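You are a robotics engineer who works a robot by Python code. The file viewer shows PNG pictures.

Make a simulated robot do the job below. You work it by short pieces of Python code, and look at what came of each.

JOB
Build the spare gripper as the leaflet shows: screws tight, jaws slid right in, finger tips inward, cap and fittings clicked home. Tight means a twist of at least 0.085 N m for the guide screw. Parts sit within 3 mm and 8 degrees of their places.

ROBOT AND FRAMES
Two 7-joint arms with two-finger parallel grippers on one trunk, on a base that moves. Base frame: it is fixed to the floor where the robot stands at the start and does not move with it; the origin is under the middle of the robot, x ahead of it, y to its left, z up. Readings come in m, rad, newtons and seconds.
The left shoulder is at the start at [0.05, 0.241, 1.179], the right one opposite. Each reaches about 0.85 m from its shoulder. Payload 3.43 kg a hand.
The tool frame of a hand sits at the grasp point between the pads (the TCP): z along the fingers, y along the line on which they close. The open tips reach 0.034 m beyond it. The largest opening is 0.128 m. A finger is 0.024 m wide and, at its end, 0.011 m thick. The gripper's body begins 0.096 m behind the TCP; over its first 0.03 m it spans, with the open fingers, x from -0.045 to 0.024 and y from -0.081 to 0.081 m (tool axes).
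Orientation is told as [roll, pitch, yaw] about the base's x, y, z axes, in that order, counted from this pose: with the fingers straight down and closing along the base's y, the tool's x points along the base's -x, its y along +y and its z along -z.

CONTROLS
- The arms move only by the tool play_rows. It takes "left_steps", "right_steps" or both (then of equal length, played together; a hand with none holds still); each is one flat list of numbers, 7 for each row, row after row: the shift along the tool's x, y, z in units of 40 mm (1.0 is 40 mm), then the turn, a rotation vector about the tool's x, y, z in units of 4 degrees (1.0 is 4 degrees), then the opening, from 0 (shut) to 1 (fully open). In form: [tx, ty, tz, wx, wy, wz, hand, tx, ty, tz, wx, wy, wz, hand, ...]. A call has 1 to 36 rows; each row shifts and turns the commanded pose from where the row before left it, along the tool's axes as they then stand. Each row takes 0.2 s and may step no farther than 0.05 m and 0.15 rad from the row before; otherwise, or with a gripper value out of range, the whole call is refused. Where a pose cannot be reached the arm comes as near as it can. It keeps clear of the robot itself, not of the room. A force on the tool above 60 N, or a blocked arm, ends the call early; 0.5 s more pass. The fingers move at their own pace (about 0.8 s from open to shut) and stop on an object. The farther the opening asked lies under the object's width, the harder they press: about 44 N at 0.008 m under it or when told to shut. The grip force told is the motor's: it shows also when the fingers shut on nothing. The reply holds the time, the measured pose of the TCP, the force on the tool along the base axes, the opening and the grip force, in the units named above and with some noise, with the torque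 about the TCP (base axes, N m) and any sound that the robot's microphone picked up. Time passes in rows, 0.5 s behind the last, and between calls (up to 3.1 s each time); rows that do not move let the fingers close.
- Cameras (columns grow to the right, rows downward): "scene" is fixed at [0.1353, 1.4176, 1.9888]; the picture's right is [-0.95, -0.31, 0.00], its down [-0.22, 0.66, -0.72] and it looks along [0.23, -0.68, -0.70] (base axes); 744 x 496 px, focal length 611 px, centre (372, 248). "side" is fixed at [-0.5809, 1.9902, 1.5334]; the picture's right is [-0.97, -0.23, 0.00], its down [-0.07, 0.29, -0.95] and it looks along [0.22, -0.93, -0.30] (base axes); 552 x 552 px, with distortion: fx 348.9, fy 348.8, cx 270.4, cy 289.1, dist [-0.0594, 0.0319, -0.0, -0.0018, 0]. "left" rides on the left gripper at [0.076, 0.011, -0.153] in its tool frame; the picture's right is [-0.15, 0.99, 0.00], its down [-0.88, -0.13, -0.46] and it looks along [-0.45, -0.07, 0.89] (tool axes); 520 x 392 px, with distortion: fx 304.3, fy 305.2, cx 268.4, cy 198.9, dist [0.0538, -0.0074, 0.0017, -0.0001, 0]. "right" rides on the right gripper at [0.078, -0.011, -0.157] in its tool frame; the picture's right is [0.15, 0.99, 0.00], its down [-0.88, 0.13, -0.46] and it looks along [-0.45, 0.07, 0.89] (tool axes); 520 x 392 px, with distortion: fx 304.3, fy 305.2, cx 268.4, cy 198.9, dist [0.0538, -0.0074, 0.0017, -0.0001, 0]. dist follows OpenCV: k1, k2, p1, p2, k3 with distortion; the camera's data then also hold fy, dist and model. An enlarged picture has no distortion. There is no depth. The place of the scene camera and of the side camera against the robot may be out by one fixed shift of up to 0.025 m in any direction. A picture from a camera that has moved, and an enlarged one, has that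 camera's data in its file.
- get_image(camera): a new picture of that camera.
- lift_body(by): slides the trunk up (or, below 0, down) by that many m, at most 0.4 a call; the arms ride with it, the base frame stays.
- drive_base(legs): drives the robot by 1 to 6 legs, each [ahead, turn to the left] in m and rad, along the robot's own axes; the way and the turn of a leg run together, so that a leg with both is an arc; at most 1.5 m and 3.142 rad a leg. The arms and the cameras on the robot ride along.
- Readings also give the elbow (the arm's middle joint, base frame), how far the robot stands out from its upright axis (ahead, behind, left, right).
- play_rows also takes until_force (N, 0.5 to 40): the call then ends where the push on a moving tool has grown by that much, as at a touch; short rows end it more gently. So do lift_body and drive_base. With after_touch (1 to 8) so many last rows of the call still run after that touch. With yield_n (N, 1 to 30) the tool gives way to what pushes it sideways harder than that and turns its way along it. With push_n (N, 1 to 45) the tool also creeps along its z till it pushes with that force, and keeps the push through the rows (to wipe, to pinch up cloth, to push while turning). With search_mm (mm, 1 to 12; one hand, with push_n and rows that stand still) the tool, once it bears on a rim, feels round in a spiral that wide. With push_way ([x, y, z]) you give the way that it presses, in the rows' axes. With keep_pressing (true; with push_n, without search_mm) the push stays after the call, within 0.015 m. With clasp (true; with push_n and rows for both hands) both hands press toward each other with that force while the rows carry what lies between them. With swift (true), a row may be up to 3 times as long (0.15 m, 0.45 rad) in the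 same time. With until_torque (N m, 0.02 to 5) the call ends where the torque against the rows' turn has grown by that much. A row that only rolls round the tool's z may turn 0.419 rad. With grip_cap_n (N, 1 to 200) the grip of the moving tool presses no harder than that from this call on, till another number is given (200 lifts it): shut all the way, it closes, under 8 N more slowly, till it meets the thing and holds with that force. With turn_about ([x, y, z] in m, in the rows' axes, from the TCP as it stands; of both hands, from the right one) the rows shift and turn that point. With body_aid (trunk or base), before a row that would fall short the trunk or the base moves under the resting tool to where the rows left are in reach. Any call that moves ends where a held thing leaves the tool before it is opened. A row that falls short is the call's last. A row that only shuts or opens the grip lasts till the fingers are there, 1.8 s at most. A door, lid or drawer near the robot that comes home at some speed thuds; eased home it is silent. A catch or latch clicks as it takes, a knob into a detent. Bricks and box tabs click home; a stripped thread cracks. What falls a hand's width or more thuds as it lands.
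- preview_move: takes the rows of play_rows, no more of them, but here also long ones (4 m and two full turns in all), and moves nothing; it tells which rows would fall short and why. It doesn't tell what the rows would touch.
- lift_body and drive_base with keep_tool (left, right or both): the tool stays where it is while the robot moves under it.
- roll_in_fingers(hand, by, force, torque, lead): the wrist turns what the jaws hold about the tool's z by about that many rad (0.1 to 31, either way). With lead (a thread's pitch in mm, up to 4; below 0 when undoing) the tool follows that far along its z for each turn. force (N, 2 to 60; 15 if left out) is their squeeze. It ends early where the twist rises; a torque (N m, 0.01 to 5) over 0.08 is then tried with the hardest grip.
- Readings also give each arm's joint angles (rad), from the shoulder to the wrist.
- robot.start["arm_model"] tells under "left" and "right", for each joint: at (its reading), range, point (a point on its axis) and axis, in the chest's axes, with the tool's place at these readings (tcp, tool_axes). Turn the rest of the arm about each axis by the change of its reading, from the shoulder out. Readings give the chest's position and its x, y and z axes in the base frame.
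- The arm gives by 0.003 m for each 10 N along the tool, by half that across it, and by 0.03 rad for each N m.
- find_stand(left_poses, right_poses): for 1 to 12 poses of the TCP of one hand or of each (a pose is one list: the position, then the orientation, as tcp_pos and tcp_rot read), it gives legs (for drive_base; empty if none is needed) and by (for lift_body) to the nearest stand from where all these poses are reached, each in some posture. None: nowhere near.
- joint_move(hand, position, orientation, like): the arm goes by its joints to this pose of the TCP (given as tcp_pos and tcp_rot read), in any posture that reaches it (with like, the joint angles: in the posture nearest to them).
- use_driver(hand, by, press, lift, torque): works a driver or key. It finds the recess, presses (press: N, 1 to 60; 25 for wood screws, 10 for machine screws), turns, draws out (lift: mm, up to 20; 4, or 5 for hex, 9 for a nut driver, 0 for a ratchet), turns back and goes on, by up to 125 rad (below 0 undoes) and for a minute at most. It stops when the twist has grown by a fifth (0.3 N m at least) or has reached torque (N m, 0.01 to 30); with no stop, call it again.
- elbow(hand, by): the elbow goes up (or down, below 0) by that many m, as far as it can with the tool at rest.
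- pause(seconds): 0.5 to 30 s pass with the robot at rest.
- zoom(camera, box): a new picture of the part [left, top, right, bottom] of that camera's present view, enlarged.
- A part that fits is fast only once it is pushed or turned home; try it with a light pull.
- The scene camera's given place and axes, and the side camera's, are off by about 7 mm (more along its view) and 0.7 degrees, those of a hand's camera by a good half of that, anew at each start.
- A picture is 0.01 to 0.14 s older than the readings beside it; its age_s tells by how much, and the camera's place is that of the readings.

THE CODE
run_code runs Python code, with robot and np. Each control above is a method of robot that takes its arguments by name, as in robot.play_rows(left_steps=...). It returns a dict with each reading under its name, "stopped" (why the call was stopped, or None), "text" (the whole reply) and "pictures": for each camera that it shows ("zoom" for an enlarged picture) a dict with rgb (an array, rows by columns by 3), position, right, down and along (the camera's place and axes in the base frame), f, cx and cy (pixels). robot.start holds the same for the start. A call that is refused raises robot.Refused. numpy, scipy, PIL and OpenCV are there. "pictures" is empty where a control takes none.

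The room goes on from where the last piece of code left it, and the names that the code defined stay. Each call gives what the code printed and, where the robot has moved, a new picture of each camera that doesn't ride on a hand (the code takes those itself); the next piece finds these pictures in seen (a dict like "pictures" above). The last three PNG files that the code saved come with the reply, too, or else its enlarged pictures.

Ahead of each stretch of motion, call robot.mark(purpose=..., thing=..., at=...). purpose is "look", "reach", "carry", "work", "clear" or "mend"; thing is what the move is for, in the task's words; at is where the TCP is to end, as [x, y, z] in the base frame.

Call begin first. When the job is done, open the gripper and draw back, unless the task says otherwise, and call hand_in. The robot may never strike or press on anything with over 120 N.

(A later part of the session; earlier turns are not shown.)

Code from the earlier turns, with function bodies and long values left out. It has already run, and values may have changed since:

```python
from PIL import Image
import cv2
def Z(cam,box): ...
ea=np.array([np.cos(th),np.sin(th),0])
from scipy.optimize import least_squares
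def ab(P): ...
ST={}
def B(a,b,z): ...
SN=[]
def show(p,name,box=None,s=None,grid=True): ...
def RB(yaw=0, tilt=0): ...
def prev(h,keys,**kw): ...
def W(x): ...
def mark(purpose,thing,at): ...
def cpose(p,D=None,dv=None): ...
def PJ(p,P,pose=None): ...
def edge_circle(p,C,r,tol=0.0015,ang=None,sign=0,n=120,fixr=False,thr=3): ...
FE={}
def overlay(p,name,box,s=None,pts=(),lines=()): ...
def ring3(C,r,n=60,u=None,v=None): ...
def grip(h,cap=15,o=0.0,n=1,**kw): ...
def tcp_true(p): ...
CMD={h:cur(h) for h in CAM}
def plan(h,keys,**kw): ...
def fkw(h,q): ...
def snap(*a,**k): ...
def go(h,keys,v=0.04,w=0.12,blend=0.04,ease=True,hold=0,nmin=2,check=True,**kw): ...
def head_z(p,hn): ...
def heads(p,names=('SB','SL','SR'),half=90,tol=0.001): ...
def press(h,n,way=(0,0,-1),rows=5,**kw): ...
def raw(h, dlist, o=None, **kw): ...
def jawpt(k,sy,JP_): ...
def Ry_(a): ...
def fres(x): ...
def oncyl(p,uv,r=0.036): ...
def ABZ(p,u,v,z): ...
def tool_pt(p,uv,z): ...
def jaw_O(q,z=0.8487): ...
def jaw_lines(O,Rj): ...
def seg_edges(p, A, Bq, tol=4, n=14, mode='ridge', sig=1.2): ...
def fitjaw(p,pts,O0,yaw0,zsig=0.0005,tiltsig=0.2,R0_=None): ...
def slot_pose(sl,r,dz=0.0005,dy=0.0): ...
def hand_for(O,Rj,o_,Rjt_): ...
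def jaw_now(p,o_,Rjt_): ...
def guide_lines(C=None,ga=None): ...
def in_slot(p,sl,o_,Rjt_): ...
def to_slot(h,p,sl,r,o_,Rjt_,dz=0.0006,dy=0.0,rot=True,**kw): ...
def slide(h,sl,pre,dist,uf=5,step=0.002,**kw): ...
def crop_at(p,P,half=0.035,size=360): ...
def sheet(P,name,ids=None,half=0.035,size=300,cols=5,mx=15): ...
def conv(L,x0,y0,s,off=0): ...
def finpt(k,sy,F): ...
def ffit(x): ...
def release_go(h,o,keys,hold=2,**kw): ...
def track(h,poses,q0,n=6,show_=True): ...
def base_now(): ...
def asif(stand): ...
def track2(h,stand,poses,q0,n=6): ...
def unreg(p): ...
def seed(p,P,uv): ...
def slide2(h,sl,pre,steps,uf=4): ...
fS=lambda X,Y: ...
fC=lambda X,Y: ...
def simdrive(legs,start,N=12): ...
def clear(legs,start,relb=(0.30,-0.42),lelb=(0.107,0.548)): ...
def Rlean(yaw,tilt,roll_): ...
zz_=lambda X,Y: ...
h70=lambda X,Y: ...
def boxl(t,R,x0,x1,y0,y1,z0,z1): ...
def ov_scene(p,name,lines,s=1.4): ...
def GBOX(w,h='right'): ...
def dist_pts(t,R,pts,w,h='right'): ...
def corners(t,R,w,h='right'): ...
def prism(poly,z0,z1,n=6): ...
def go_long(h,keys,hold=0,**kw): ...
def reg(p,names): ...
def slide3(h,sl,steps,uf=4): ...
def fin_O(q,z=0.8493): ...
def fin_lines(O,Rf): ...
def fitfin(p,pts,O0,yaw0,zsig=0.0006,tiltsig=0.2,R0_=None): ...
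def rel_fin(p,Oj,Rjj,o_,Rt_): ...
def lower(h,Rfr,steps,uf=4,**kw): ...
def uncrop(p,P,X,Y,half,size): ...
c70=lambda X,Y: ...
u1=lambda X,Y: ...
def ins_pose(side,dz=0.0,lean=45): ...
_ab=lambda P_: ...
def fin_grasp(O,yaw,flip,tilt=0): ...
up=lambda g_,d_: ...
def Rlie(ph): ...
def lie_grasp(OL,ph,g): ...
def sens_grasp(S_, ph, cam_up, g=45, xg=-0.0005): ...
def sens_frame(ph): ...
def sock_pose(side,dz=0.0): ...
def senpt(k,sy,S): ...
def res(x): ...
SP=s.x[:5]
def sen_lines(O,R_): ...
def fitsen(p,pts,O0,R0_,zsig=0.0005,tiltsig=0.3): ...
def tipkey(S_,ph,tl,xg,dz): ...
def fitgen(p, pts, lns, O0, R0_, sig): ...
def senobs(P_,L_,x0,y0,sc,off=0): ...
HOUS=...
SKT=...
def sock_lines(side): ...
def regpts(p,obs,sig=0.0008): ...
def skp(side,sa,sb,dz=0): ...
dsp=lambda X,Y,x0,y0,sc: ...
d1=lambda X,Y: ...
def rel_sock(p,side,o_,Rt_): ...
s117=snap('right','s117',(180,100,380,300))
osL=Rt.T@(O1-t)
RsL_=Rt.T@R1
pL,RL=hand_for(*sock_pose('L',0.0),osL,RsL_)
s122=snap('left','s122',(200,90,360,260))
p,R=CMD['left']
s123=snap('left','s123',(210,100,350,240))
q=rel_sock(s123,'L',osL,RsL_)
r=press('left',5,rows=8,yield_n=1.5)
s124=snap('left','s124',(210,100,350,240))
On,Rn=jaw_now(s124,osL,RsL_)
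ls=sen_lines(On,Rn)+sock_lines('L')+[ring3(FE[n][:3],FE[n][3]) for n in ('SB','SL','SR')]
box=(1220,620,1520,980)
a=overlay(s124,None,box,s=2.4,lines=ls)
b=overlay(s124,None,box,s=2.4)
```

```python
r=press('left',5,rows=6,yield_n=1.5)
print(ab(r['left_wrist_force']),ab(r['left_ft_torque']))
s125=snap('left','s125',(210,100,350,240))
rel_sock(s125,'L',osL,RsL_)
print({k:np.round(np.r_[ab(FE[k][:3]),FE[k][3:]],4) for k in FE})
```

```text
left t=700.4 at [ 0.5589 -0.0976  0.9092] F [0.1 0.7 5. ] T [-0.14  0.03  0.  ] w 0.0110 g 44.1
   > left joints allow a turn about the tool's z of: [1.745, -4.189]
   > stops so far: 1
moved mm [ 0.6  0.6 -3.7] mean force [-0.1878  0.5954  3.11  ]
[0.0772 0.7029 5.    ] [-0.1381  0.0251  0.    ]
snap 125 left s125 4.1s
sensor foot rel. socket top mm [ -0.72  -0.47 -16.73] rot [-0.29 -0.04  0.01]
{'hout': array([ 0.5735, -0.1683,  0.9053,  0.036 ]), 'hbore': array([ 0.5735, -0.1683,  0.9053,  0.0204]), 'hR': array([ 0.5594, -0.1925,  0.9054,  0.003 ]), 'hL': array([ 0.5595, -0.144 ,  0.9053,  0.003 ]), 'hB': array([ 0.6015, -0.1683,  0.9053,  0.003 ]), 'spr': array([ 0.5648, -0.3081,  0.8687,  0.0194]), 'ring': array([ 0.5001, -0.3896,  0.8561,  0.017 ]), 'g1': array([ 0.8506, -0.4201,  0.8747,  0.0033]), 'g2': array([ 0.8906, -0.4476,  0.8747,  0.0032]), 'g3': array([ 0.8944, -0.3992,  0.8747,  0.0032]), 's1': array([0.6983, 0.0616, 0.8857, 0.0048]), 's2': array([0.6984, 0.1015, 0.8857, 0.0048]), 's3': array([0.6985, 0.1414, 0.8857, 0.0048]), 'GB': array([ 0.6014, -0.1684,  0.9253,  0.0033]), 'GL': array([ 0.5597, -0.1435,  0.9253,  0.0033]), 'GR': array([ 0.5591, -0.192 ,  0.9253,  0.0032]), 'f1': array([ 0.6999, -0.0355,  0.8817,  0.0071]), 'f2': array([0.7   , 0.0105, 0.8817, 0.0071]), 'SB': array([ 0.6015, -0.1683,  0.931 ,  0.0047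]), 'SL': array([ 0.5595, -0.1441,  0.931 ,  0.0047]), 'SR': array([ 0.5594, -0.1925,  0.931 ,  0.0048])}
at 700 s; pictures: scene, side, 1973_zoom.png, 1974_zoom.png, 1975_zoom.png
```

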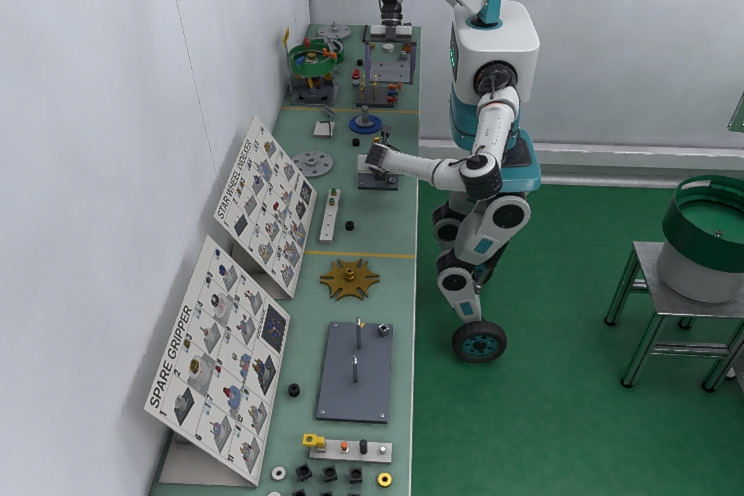

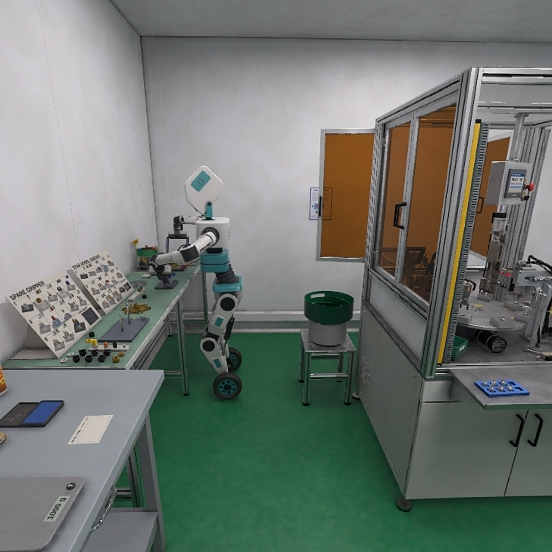

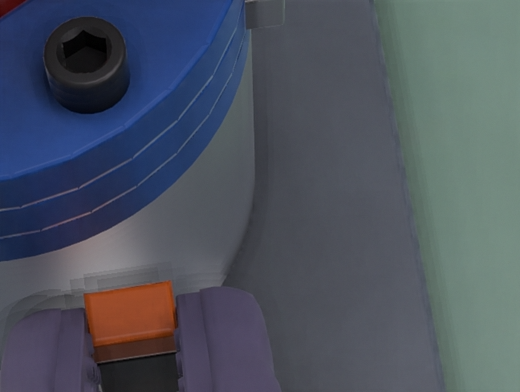

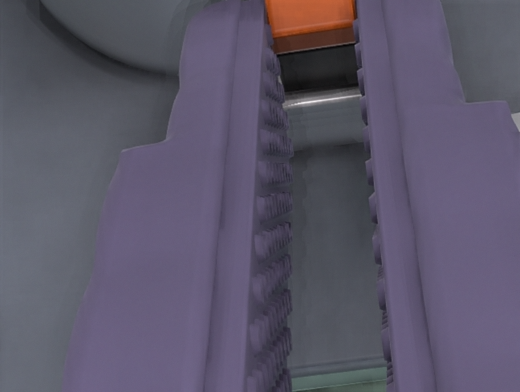

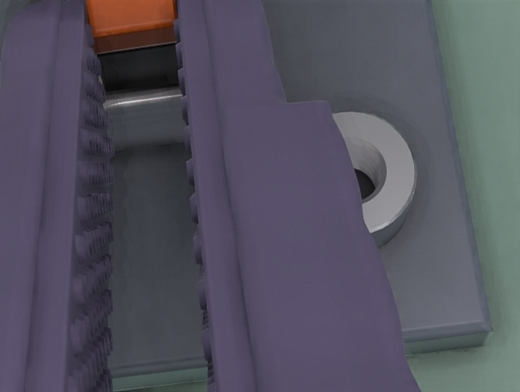

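```python
cands=[]
for p in SN:
    try:
        uv=PJ(p,FE['f2'][:3]);cam=cpose(p)[0]
    except Exception as e: continue
    H_,W_=p['rgb'].shape[:2]
    if 60<uv[0]<W_-60 and 60<uv[1]<H_-60 and p['rgb'][int(uv[1]),int(uv[0])].sum()>0 and (FE['f2'][:3]-cam)@np.array(p['along'])>0:
        d=FE['f2'][:3]-cam;cands.append((p['id'],round(np.linalg.norm(d),3),round(np.degrees(np.arcsin(-d[2]/np.linalg.norm(d))))))
print(cands)
ims=[]
for i,_,_ in sorted(cands,key=lambda x:x[1]/np.cos(np.radians(x[2])))[:6]:
    p=SN[i];uv=PJ(p,FE['f2'][:3]-[0,0,0.008]);d=np.linalg.norm(FE['f2'][:3]-cpose(p)[0]);hw=0.025*1520/d
    im=show(p,None,(int(uv[0]-hw),int(uv[1]-hw),int(uv[0]+hw),int(uv[1]+hw)),200/hw);ims.append(cv2.resize(np.asarray(im),(400,400)));print(i)
while len(ims)<6: ims.append(np.zeros((400,400,3),np.uint8))
Image.fromarray(np.vstack([np.hstack(ims[:3]),np.hstack(ims[3:])])).save('o.png')
show(Z('scene',[315,180,355,215]),'z.png')
show(Z('scene',[215,440,262,490]),'z2.png')
```

```text
[(0, np.float64(0.633), 37), (1, np.float64(0.463), 53), (11, np.float64(0.257), 66), (31, np.float64(0.233), 68), (112, np.float64(0.45), 14)]
112
31
11
1
0
at 700 s; pictures: o.png, z.png, z2.png
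```

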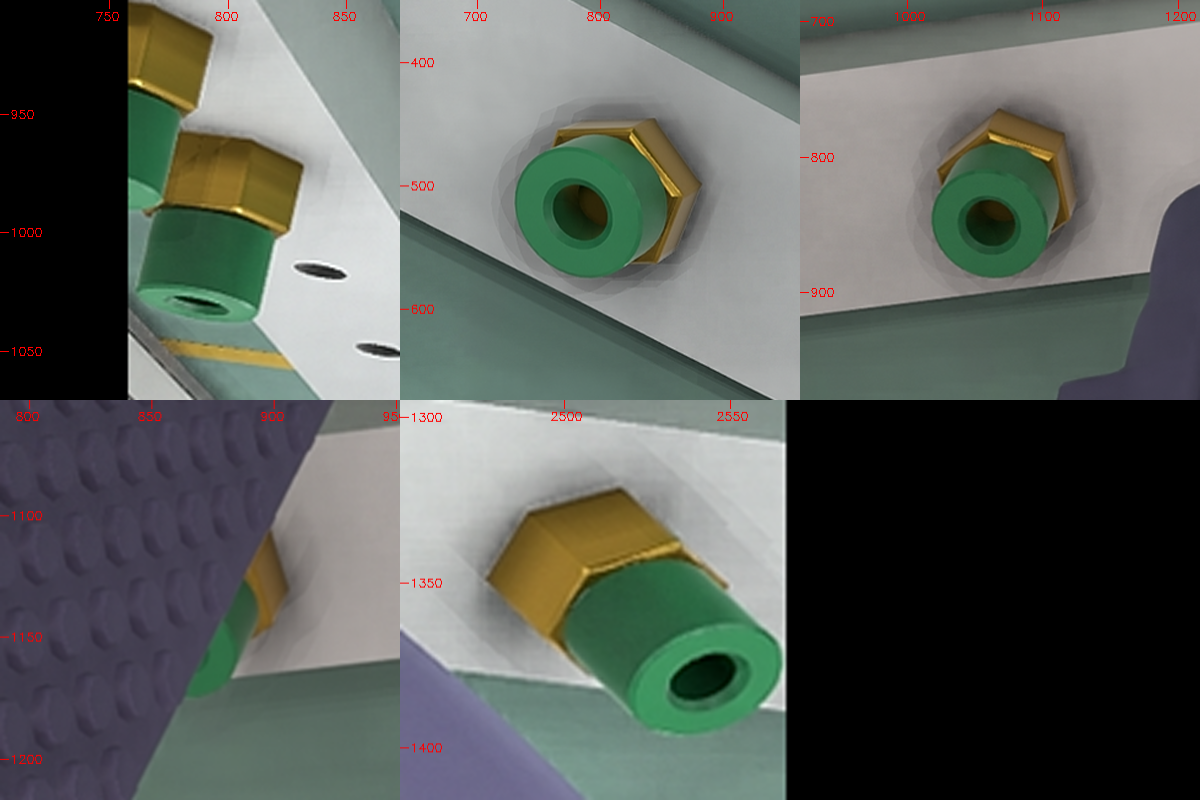

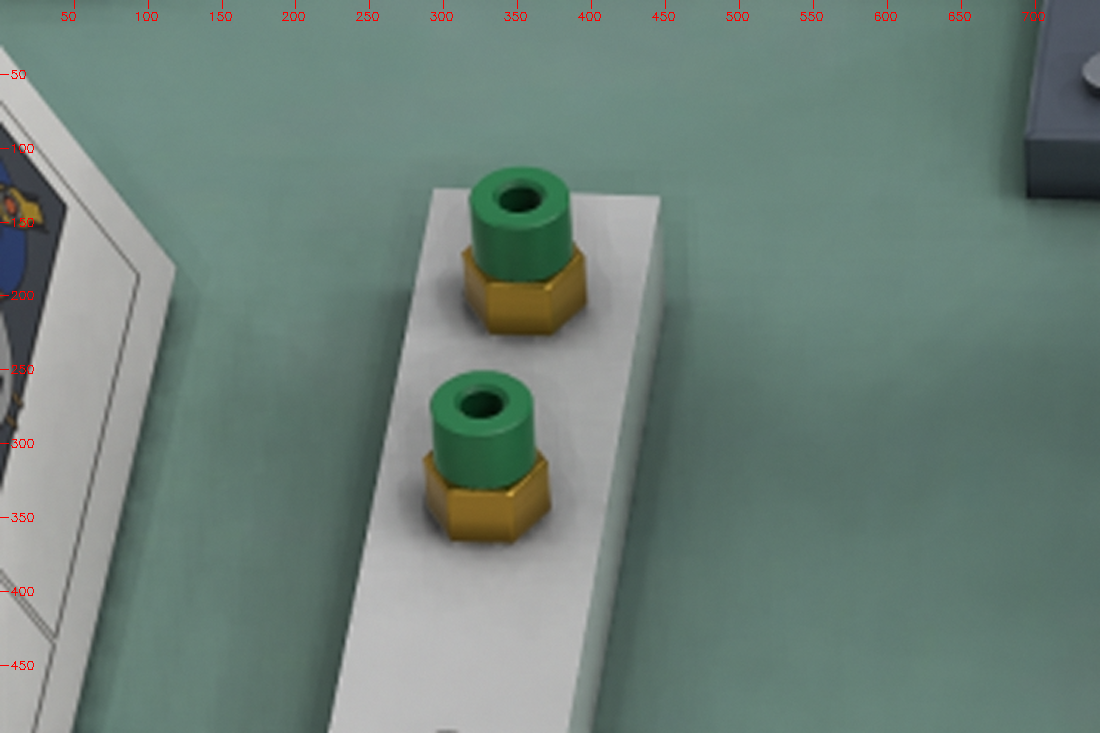

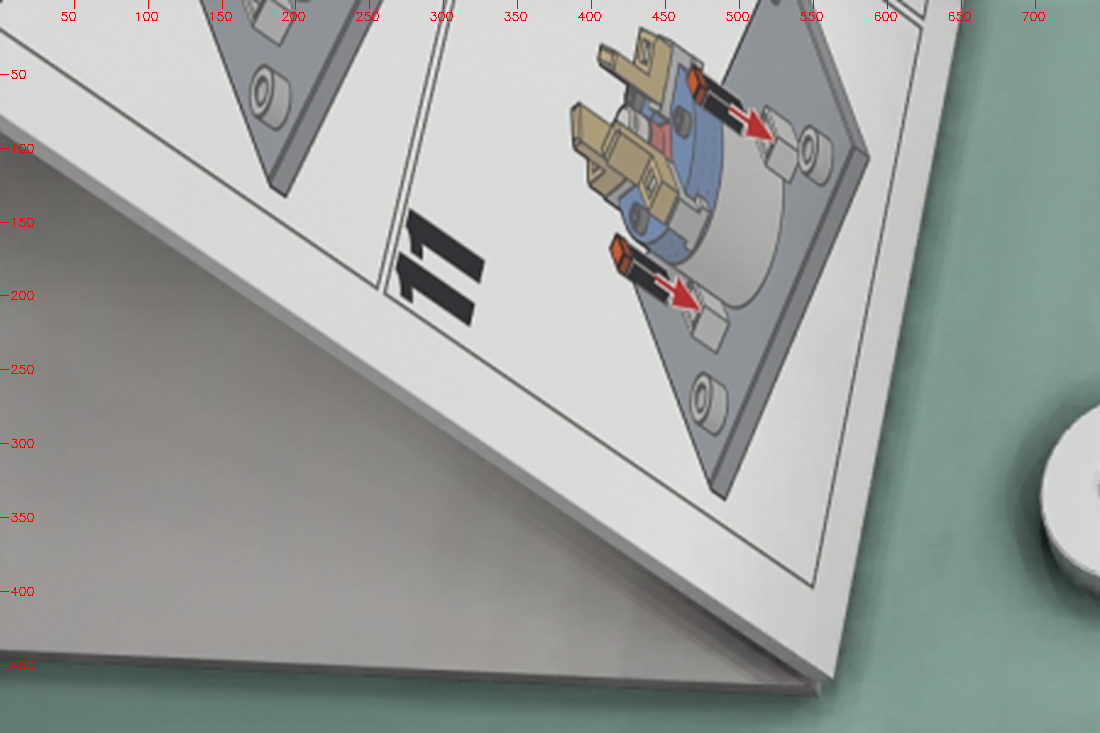

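```python
def boxpts(O,R_,n=8):
    L,w,t,lo,c=SP
    return np.array([O+R_@[x,y,z] for x in np.linspace(-L,0,10) for y in np.linspace(-w,w,5) for z in (-t,0,t)])
SENS={s:boxpts(*sock_pose(s)) for s in 'LR'}
PORT={'R':(0.5316,-0.2300),'L':(0.5317,-0.1060)}
q0=np.array(ST['left_joint angles'])
for psi in (60,75,90,105,120):
    R_=RB(psi,0)
    qr=track('left',[(B(0.7,-0.0355,0.873+0.034),R_)],q0,show_=False)
    out=[psi,np.round(qr,2)]
    for s in 'RL':
        t=B(*PORT[s],0.879+0.034)
        qq=track('left',[(t,R_)],qr,show_=False);e=np.linalg.norm(fkw('left',qq)[0]-t)
        out+=[s,np.round(qq,2),round(e,4),dist_pts(t,R_,SENS[s],0.019,'left')[0],dist_pts(t,R_,SKT[s],0.019,'left')[0],dist_pts(t,R_,HOUS,0.019,'left')[0]]
    print(*out)
print(robot.start['arm_model']['left']['range'])
p,R=CMD['left']
for psi in (75,90):
    prev('left',[(p-R[:,2]*0.045,R,W(0.0175)),(B(0.70,-0.0355,0.95),RB(psi,0),W(0.03)),(B(0.70,-0.0355,0.907),RB(psi,0),W(0.03)),(B(*PORT['R'],0.95),RB(psi,0),W(0.03)),(B(*PORT['R'],0.91),RB(psi,0),W(0.03))])
```

```text
60 [ 1.49  0.83 -1.58  1.65 -1.63  1.5  -1.32] R [ 1.47  0.47 -1.6   2.18 -1.69  1.56 -0.44] 0.0 11.2 6.6 24.9 L [ 1.47  0.94 -1.6   2.33 -1.69  1.53 -0.75] 0.0 5.3 0.7 6.8
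75 [ 1.49  0.83 -1.59  1.65 -1.63  1.5  -1.06] R [ 1.47  0.47 -1.6   2.18 -1.68  1.56 -0.18] 0.0 7.5 3.4 20.9 L [ 1.48  0.94 -1.61  2.33 -1.69  1.53 -0.48] 0.0 3.7 0.0 8.6
90 [ 1.49  0.83 -1.59  1.65 -1.63  1.5  -0.79] R [ 1.47  0.47 -1.6   2.18 -1.68  1.56  0.09] 0.0 2.4 0.0 14.0 L [ 1.48  0.94 -1.61  2.33 -1.69  1.53 -0.22] 0.0 2.8 0.0 13.6
105 [ 1.49  0.83 -1.59  1.65 -1.63  1.5  -0.53] R [ 1.47  0.47 -1.6   2.18 -1.68  1.56  0.35] 0.0 3.5 0.0 9.0 L [ 1.48  0.94 -1.61  2.33 -1.69  1.53  0.04] 0.0 7.9 3.7 20.5
120 [ 1.49  0.83 -1.59  1.65 -1.63  1.5  -0.27] R [ 1.47  0.47 -1.6   2.18 -1.68  1.56  0.61] 0.0 5.1 0.4 7.2 L [ 1.48  0.94 -1.61  2.33 -1.69  1.53  0.3 ] 0.0 11.6 7.0 24.5
[[-1.15192, 2.96706], [-0.40143, 2.56563], [-2.56563, 2.56563], [0.03491, 2.51327], [-2.86234, 2.86234], [-2.00713, 2.00713], [-3.00197, 3.00197]]
19 rows: every row is in reach
18 rows: every row is in reach
at 700 s; pictures: scene, side
```

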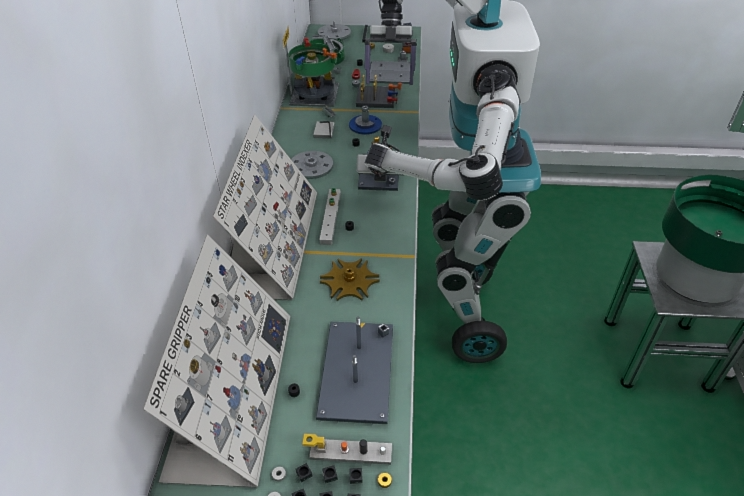

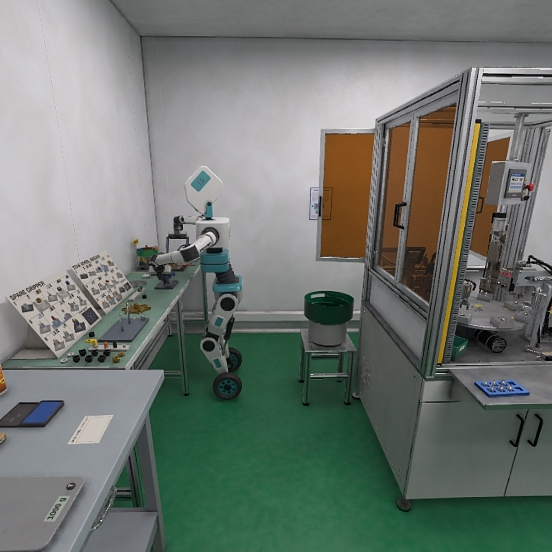

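```python
p,R=CMD['left']
F1=B(0.6999,-0.0355,0.8817)
hovF=F1+np.array([0,0,0.034+0.012])
mark('clear','sensor',p-R[:,2]*0.045)
mark('reach','fitting',F1+np.array([0,0,0.025]))
r=release_go('left',W(0.0175),[(p-R[:,2]*0.045,R,W(0.0175)),(B(0.67,-0.04,0.955),RB(66,-9),W(0.026)),(hovF,RB(60,0),W(0.026))],hold=2,blend=0.03)
s126=snap('left','s126',(190,60,370,230))
def fit_lines(T_,R_=None,hexa=0):
    R_=Ry_(0) if R_ is None else R_
    an=np.radians(np.arange(7)*60+hexa);hx=lambda z:np.array([T_+R_@[HEXR*np.cos(a_),HEXR*np.sin(a_),z] for a_ in an])
    rg=lambda r_,z:ring3(T_+R_[:,2]*z,r_,u=R_[:,0],v=R_[:,1])
    return [rg(FR,0),rg(FR,-FH),hx(-FH),hx(-FH-HH)]
FR,FH,HH,HEXR=0.0072,0.010,0.008,0.0092
c=PJ(s126,F1);print(c)
box=(c[0]-120,c[1]-130,c[0]+120,c[1]+110)
a=overlay(s126,None,box,s=3,lines=fit_lines(F1))
b=overlay(s126,None,box,s=3)
Image.fromarray(np.hstack([a,b])).save('o.png')
show(Z('scene',[350,130,410,195]),'z.png')
```

```text
left t=704.4 at [ 0.6996 -0.0358  0.9249] err mm [-0.3 -0.3 -2.8] deg [ 0.1  -0.19 -0.05] F [-0.3  0.1  0.2] T [ 0.02 -0.   -0.02] w 0.0249 g 0.1
   > left joints allow a turn about the tool's z of: [1.571, -4.363]
   > stops so far: 1
snap 126 left s126 5.8s
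[1371.0098   858.35553]
at 704 s; pictures: scene, side, o.png, z.png
```

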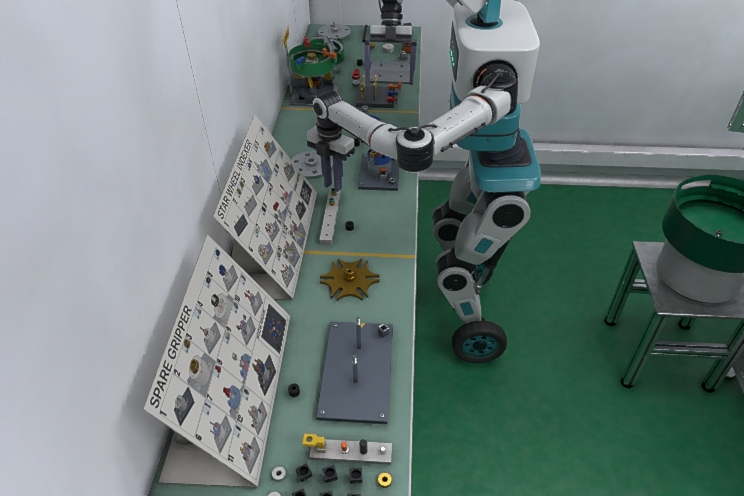

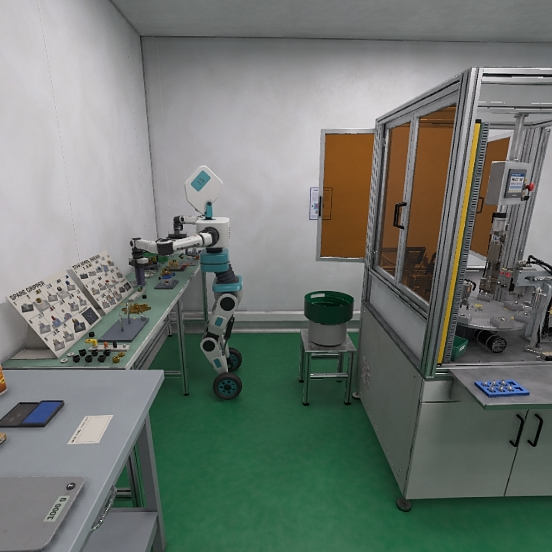

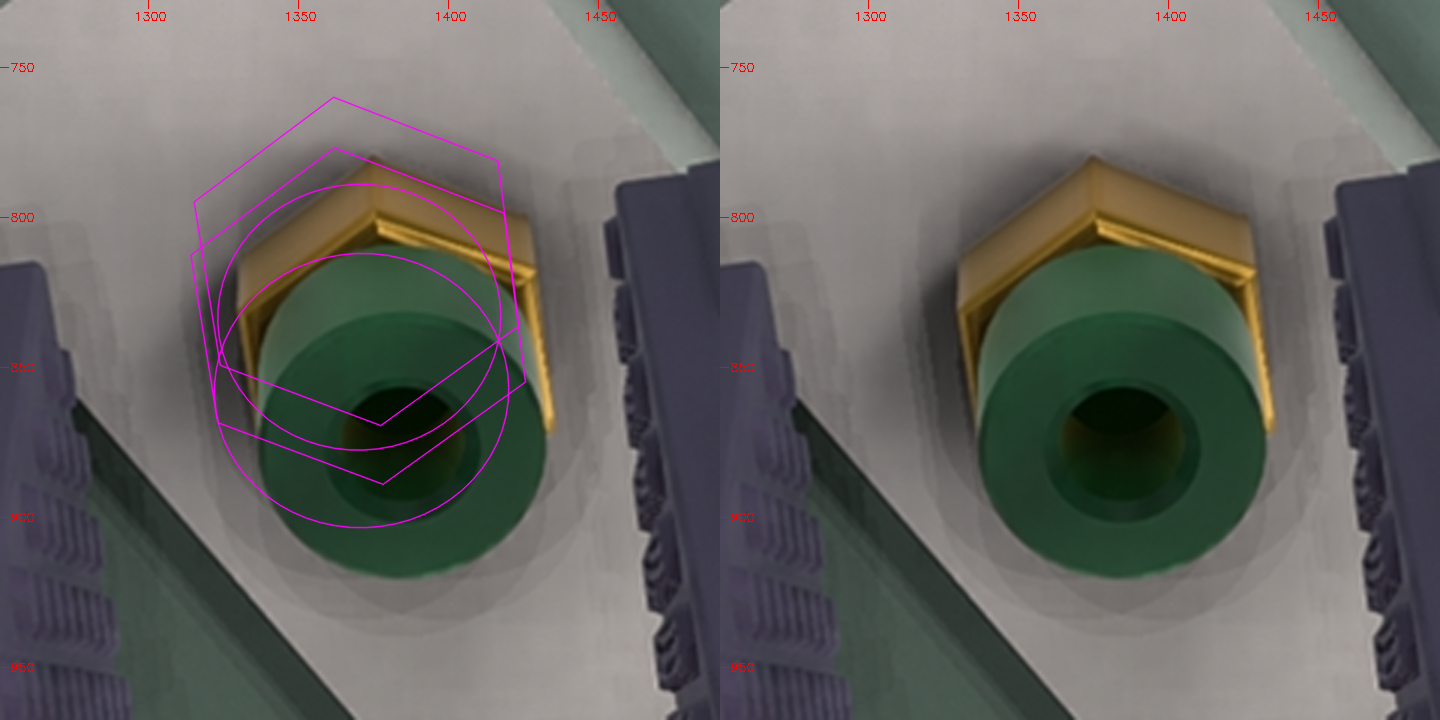

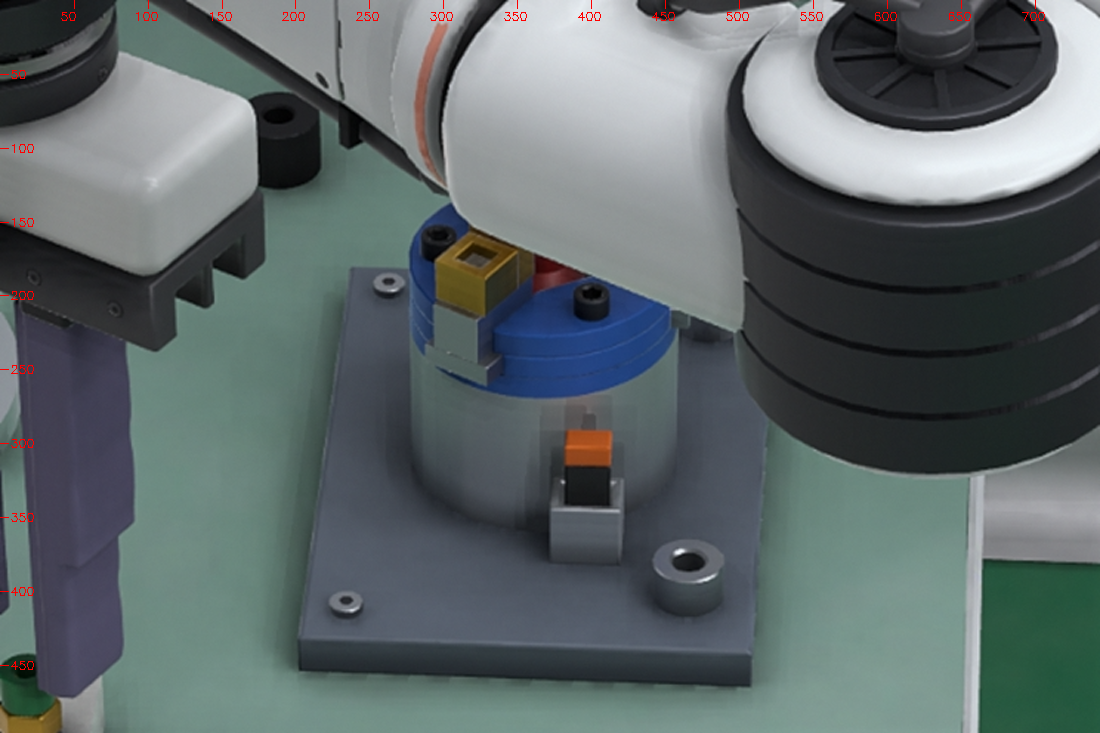

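```python
uv=PJ(s117,F1)/5;print(uv)
s127=snap('right','s127',(int(uv[0]-52),int(uv[1]-40),int(uv[0]+52),int(uv[1]+40)))
c=PJ(s127,F1)
t,Rt=tcp_true(s126)
def tip_lines(t,Rt,w):
    L=[]
    for sg in (1,-1):
        rect=[(x,sg*(w/2+y),0.034) for x,y in ((0.012,0),(-0.012,0),(-0.012,0.011),(0.012,0.011),(0.012,0))]
        L.append(t+np.array(rect)@Rt.T)
    return L
box=(c[0]-70,c[1]-70,c[0]+70,c[1]+70)
a=overlay(s127,None,box,s=5,lines=fit_lines(F1)+tip_lines(t,Rt,0.025))
b=overlay(s127,None,box,s=5)
Image.fromarray(np.hstack([a,b])).save('o.png');print(box)
```

```text
[177.8375  233.67737]
snap 127 right s127 2.9s
(np.float64(817.3927256810409), np.float64(1102.7257091339227), np.float64(957.3927256810409), np.float64(1242.7257091339227))
at 704 s; pictures: o.png
```

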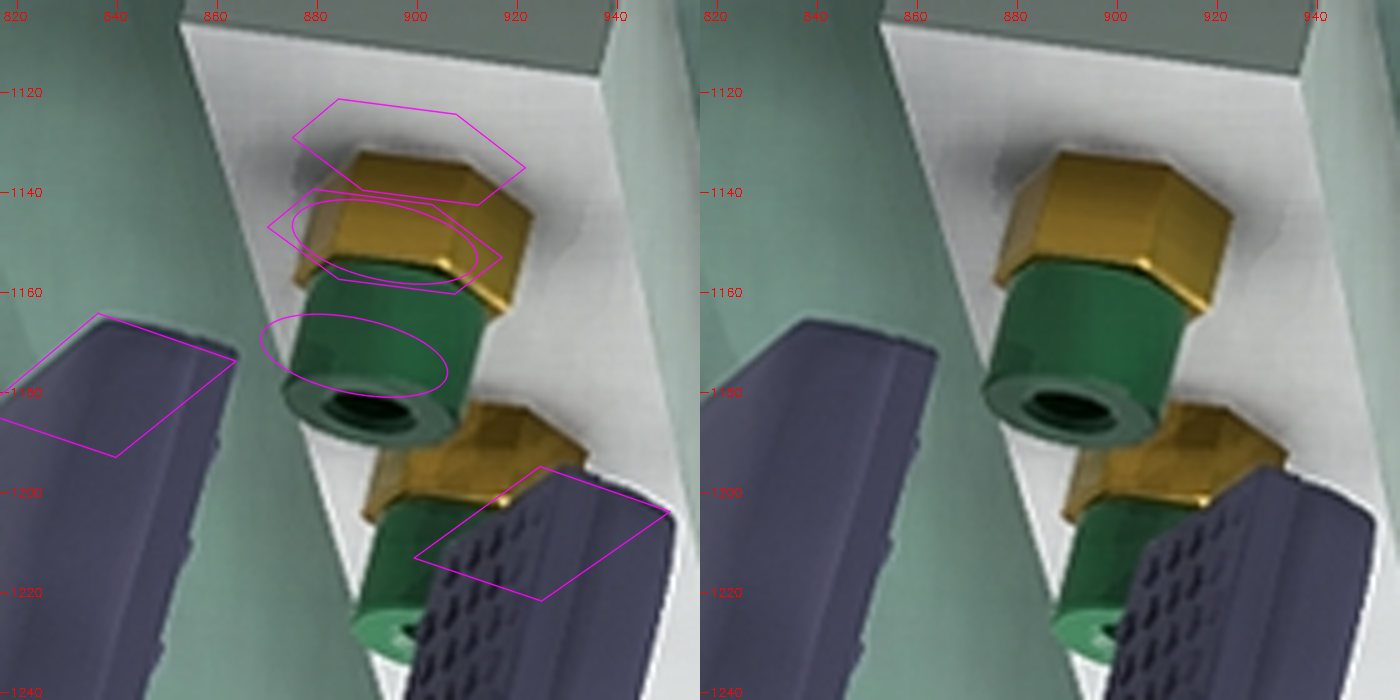

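```python
def cv_(X,Y,x0,y0,s,off): return (x0+(X-off+.5)/s-.5,y0+(Y+.5)/s-.5)
o126=[('c',0,1123,445),('t',240,1096,221),('b',240,1093,156),('t',180,1257,270),('b',180,1250,218),('t',300,958,312),('b',300,957,266)]
o127=[('c',0,1072,410),('b',300,1061,152),('b',240,1170,163),('b',180,1233,214),('t',300,1033,256),('t',240,1145,263),('t',180,1209,310),('t',0,992,280)]
ob=[(s126,k,a_,cv_(X,Y,int(PJ(s126,F1)[0]-120),int(PJ(s126,F1)[1]-130),3,720)) for k,a_,X,Y in o126]+[(s127,k,a_,cv_(X,Y,817,1102,5,700)) for k,a_,X,Y in o127]
def fp(x,k,a_):
    T_=x[:3];fh,hh,hr,an=x[3:7]
    if k=='c': return T_
    a_=np.radians(a_)+an
    return T_+Ry_(0)@[hr*np.cos(a_),hr*np.sin(a_),-fh-(hh if k=='b' else 0)]
s=least_squares(lambda x:np.ravel([PJ(p,fp(x,k,a_))-uv for p,k,a_,uv in ob]),np.r_[F1,0.01,0.008,0.009,0],x_scale=1e-3)
print(ab(s.x[:3]),s.x[3:6]*1000,np.degrees(s.x[6]),np.round(s.fun,1))
F1n=s.x[:3];FH,HH,HEXR=s.x[3:6]
e=edge_circle(s126,F1n,0.007,tol=0.0005,ang=[(-20,140)]);print(ab(e['C']),e['r'],e['rms'])
e2=edge_circle(s126,F1n,0.00365,tol=0.0004);print(ab(e2['C']),e2['r'],e2['rms'])
t,Rt=tcp_true(s126);print('tip',ab(t+Rt[:,2]*0.034),ab(t-CMD['left'][0]))
```

```text
[ 0.6992 -0.0329  0.8846] [9.52183 8.33106 8.62273] 1.0924817061784275 [ 1.4  0.2  0.4 -2.8  0.7  0.4  0.5  0.3  0.4 -1.3  1.6  1.2  2.6 -2.7 -2.7 -1.  -3.2  0.2 -3.   0.7 -2.3  0.3 -2.8 -1.7 -3.  -0.5 -2.4 -0.1 -2.8  0.6]
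[ 0.6994 -0.033   0.8846] 0.00702598339559838 0.034723573866170074
[ 0.6995 -0.0328  0.8846] 0.0038054135958935863 0.017186398517544475
tip [ 0.6998 -0.0358  0.8909] [-0.0002 -0.0002 -0.0025]
at 704 s; pictures: none, as the robot has not moved
```

```python
F1=B(0.6994,-0.033,0.8846);FR=0.007;FH=0.0097;HH=0.008;HEXR=0.00866
t,Rt=tcp_true(s126)
tg=F1+np.array([0,0,0.034-0.0088])
p,R=CMD['left']
r=go('left',[(p+(tg-t),R,W(0.021))],hold=1)
s128=snap('left','s128',(210,110,350,240))
t,Rt=tcp_true(s128);print('tip',ab(t+Rt[:,2]*0.034))
e=edge_circle(s128,F1,0.0038,tol=0.001);print(ab(e['C']),e['r'],e['rms'])
s129=snap('right','s129',(int(uv[0]-52),int(uv[1]-40),int(uv[0]+52),int(uv[1]+40)))
c=PJ(s128,F1)
a=overlay(s128,None,(c[0]-120,c[1]-130,c[0]+120,c[1]+110),s=2.9166,lines=fit_lines(F1))
b=overlay(s129,None,(817,1102,957,1242),s=5)
Image.fromarray(np.hstack([cv2.resize(a,(700,700)),b])).save('o.png')
```

```text
left t=705.4 at [ 0.6977 -0.0311  0.9109] err mm [-1.9  1.6 -1.4] deg [0.1  0.01 0.02] F [-0.2  0.9  0.3] T [-0.    0.02 -0.01] w 0.0209 g 0.1
   > left joints allow a turn about the tool's z of: [1.571, -4.363]
   > stops so far: 1
snap 128 left s128 4.1s
tip [ 0.6977 -0.0311  0.8769]
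[ 0.6988 -0.032   0.8846] 0.0035949844615271336 0.0812249237714621
snap 129 right s129 2.3s
at 705 s; pictures: scene, side, o.png
```

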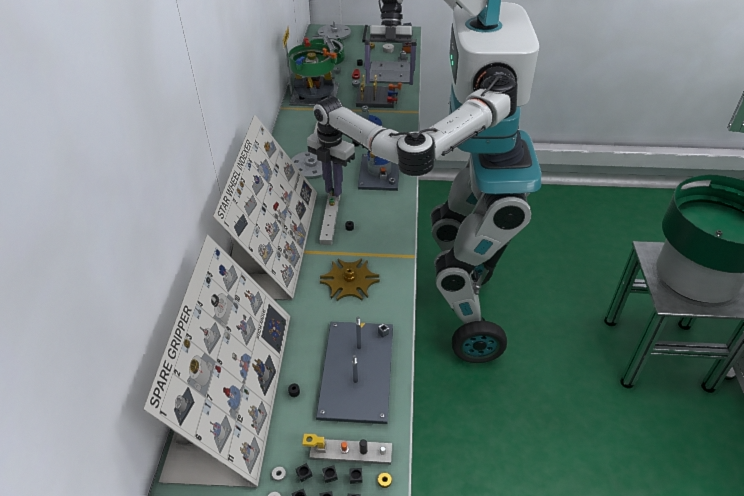

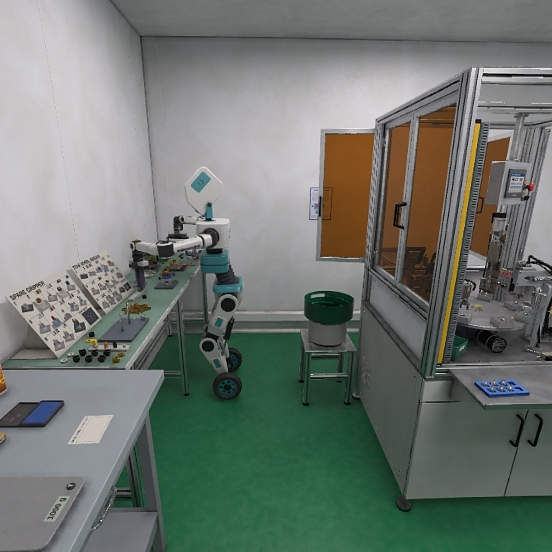

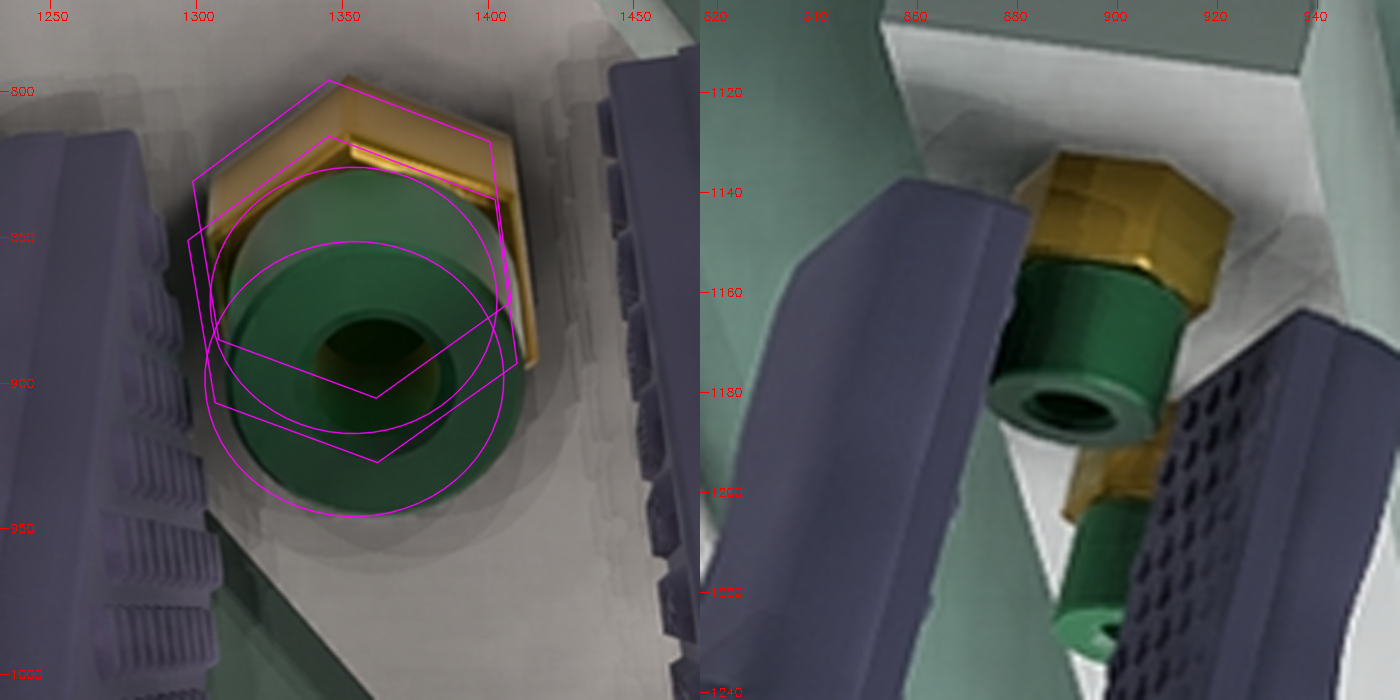

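```python
r=lower('left',Ry_(0),[(0.8,-0.6,-0.6)],uf=4)
r=grip('left',45,0.0,n=2)
s130=snap('left','s130',(210,110,350,240))
t,Rt=tcp_true(s130);print('tip',ab(t+Rt[:,2]*0.034))
e=edge_circle(s130,F1-ea*0.0004,0.0038,tol=0.0008);print(ab(e['C']),e['r'],e['rms'])
s131=snap('right','s131',(int(uv[0]-52),int(uv[1]-40),int(uv[0]+52),int(uv[1]+40)))
c=PJ(s130,F1)
a=overlay(s130,None,(1250,770,1490,1010),s=2.9166,lines=fit_lines(e['C'])+[ring3(e['C'],e['r'])])
b=overlay(s131,None,(817,1102,957,1242),s=5)
Image.fromarray(np.hstack([cv2.resize(a,(700,700)),b])).save('o.png')
```

```text
left t=706.0 at [ 0.699  -0.0326  0.9092] F [ 0.1 -0.3  0.5] T [-0.02 -0.    0.  ] w 0.0209 g 0.1
   > left joints allow a turn about the tool's z of: [1.571, -4.363]
   > stops so far: 1
moved mm [ 1.2 -1.5 -1.7] mean force None
frame: moved [ 1.2 -1.5 -1.7] F [ 0.1 -0.3  0.5] T [-0.02 -0.    0.  ]
left t=706.9 at [ 0.699  -0.0327  0.9091] F [-0.5 -0.1 -0.4] T [-0.03 -0.01  0.01] w 0.0137 g 43.9
   > left joints allow a turn about the tool's z of: [1.571, -4.363]
   > stops so far: 1
snap 130 left s130 3.8s
tip [ 0.699  -0.0326  0.8751]
[ 0.6991 -0.0325  0.8846] 0.0035777934026684694 0.07386722813113299
snap 131 right s131 1.9s
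at 707 s; pictures: scene, side, o.png
```

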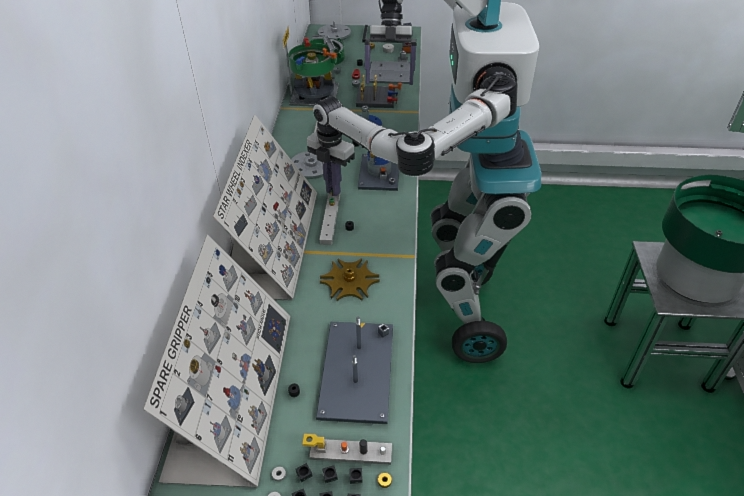

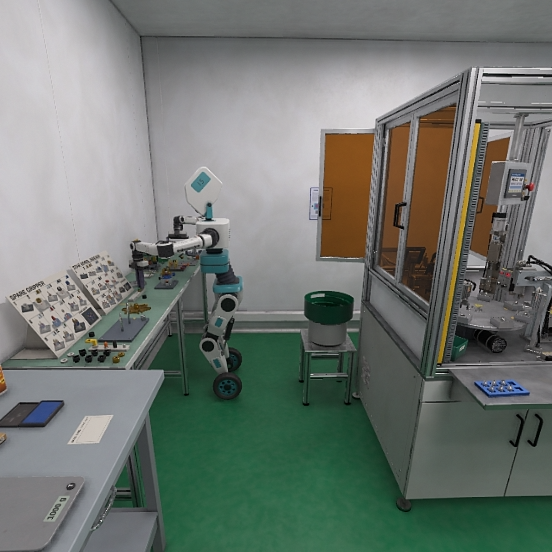

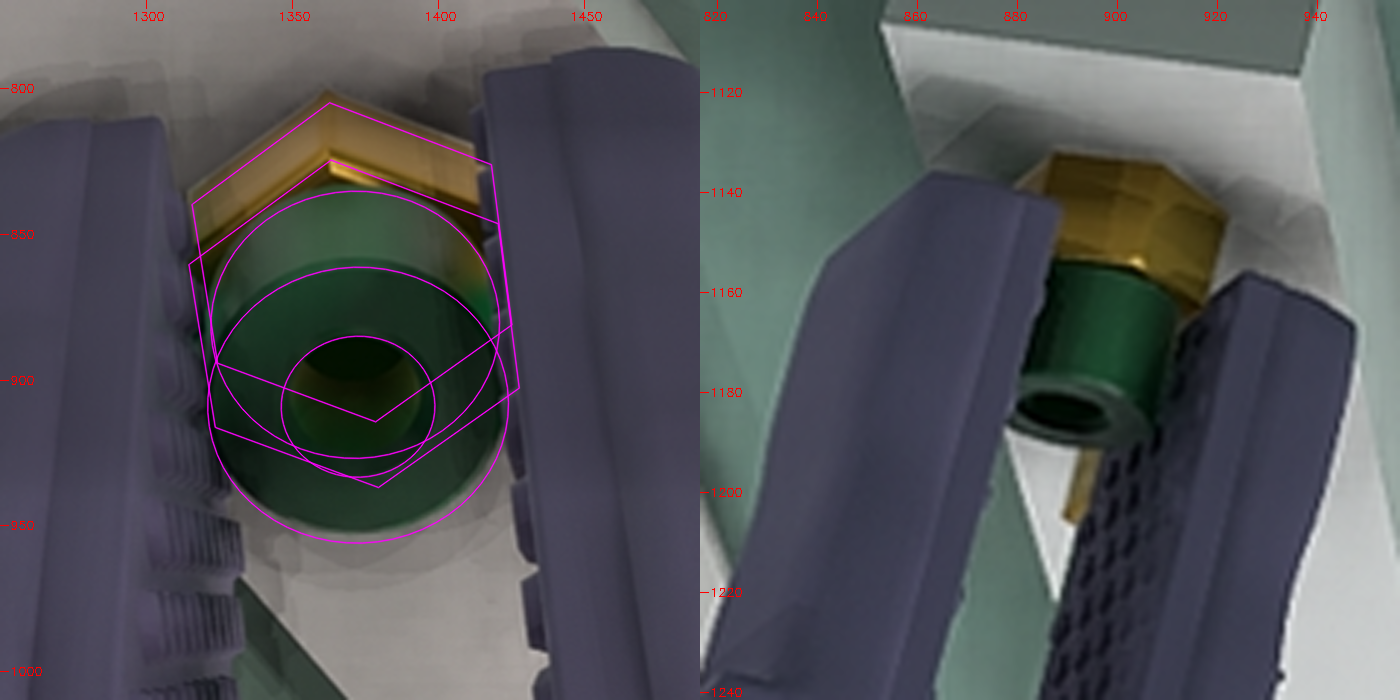

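```python
e=edge_circle(s130,F1-ea*0.0005,0.007,tol=0.0007,ang=[(15,105),(200,280)],fixr=True);print(ab(e['C']),e['rms'],e['n'])
t,Rt=tcp_true(s130)
oF=Rt.T@(e['C']-t);RF_=Rt.T@Ry_(0);print('in hand',oF*1000)
def port_pose(s,dz): return B(*PORT[s],0.871+HH+FH+dz),Ry_(0)
pH,RH=hand_for(*port_pose('R',0.023),oF,RF_)
pS,_=hand_for(*port_pose('R',0.0),oF,RF_)
p,R=CMD['left']
keys=[(p+np.array([0,0,0.06]),R,None),(B(0.645,-0.10,1.05),RH,None),(B(0.545,-0.215,1.05),RH,None),(pH+np.array([0,0,0.05]),RH,None),(pH,RH,None)]
track('left',[k[:2] for k in keys],ST['left_joint angles'])
rows,ps=plan('left',keys,v=0.035,blend=0.03)
GF=np.array([B(0.5735+r_*np.cos(a_),-0.1683+r_*np.sin(a_),z_) for r_,z_ in ((0.02,0.967),(0.04,0.94)) for a_ in np.linspace(0,6.28,24)])
print(len(rows),[ (round(min(np.linalg.norm(GF-(q_[0]-[0,0,0.055]),axis=1))*1000), dist_pts(q_[0],q_[1],GF,0.014,'left')[0]) for q_ in ps])
mark('carry','fitting',pS)
r=go('left',keys,v=0.035,blend=0.03,hold=2)
s132=snap('left','s132',(200,100,360,240))
uvR=PJ(s117,B(*PORT['R'],0.885))/5
bxR=(int(uvR[0]-52),int(uvR[1]-40),int(uvR[0]+52),int(uvR[1]+40))
s133=snap('right','s133',bxR)
On,Rn=jaw_now(s132,oF,RF_);PC=B(*PORT['R'],0.871)
ls=fit_lines(On,Rn)+[ring3(PC,0.0094),ring3(PC,0.0045)]
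a=overlay(s132,None,(1250,690,1490,980),s=2.8,lines=ls);b=overlay(s132,None,(1250,690,1490,980),s=2.8)
Image.fromarray(np.hstack([a,b])).save('o.png')
cR=PJ(s133,PC);boxR=(cR[0]-70,cR[1]-50,cR[0]+70,cR[1]+170)
a=overlay(s133,None,boxR,s=4.5,lines=ls);b=overlay(s133,None,boxR,s=4.5)
Image.fromarray(np.hstack([a,b])).save('o2.png');print(boxR)
```

```text
[ 0.6989 -0.033   0.8846] 0.021856667199257124 56
in hand [ 0.32436 -0.09766 24.50209]
[ 1.56  0.84 -1.47  1.67 -1.57  1.66 -1.32] e 0.0000 elbow [0.4719 0.1625 1.1773] wrist [ 0.6987 -0.0329  1.2052]
[ 1.7   0.76 -1.39  1.85 -1.4   1.81 -1.03] e 0.0000 elbow [0.4871 0.1448 1.213 ] wrist [ 0.6447 -0.1005  1.286 ]
[ 1.75  0.5  -1.37  2.1  -1.29  1.73 -0.51] e 0.0000 elbow [0.5304 0.08   1.2327] wrist [ 0.5448 -0.2155  1.286 ]
[ 1.65  0.46 -1.48  2.18 -1.45  1.63 -0.43] e 0.0000 elbow [0.5403 0.0695 1.2014] wrist [ 0.5314 -0.2303  1.2222]
[ 1.56  0.47 -1.58  2.19 -1.59  1.57 -0.43] e 0.0000 elbow [0.5409 0.0702 1.1741] wrist [ 0.5314 -0.2303  1.1722]
15 [(163, np.float64(107.0)), (154, np.float64(125.9)), (137, np.float64(119.7)), (113, np.float64(100.5)), (93, np.float64(87.2)), (79, np.float64(78.4)), (58, np.float64(60.1)), (34, np.float64(49.0)), (30, np.float64(49.0)), (30, np.float64(48.8)), (40, np.float64(41.3)), (30, np.float64(32.8)), (43, np.float64(21.5)), (59, np.float64(20.7)), (68, np.float64(20.8))]
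left t=710.4 at [ 0.5331 -0.2304  0.9374] err mm [ 1.4 -0.7  1.2] deg [-0.09 -0.13 -0.01] F [-0.2 -0.3  0.3] T [ 0.02 -0.    0.01] w 0.0137 g 43.9
   > left joints allow a turn about the tool's z of: [2.443, -3.316]
   > stops so far: 1
snap 132 left s132 4.4s
snap 133 right s133 1.4s
(np.float64(1320.6405464005745), np.float64(878.5512278788724), np.float64(1460.6405464005745), np.float64(1098.5512278788724))
at 710 s; pictures: scene, side, o.png, o2.png
```

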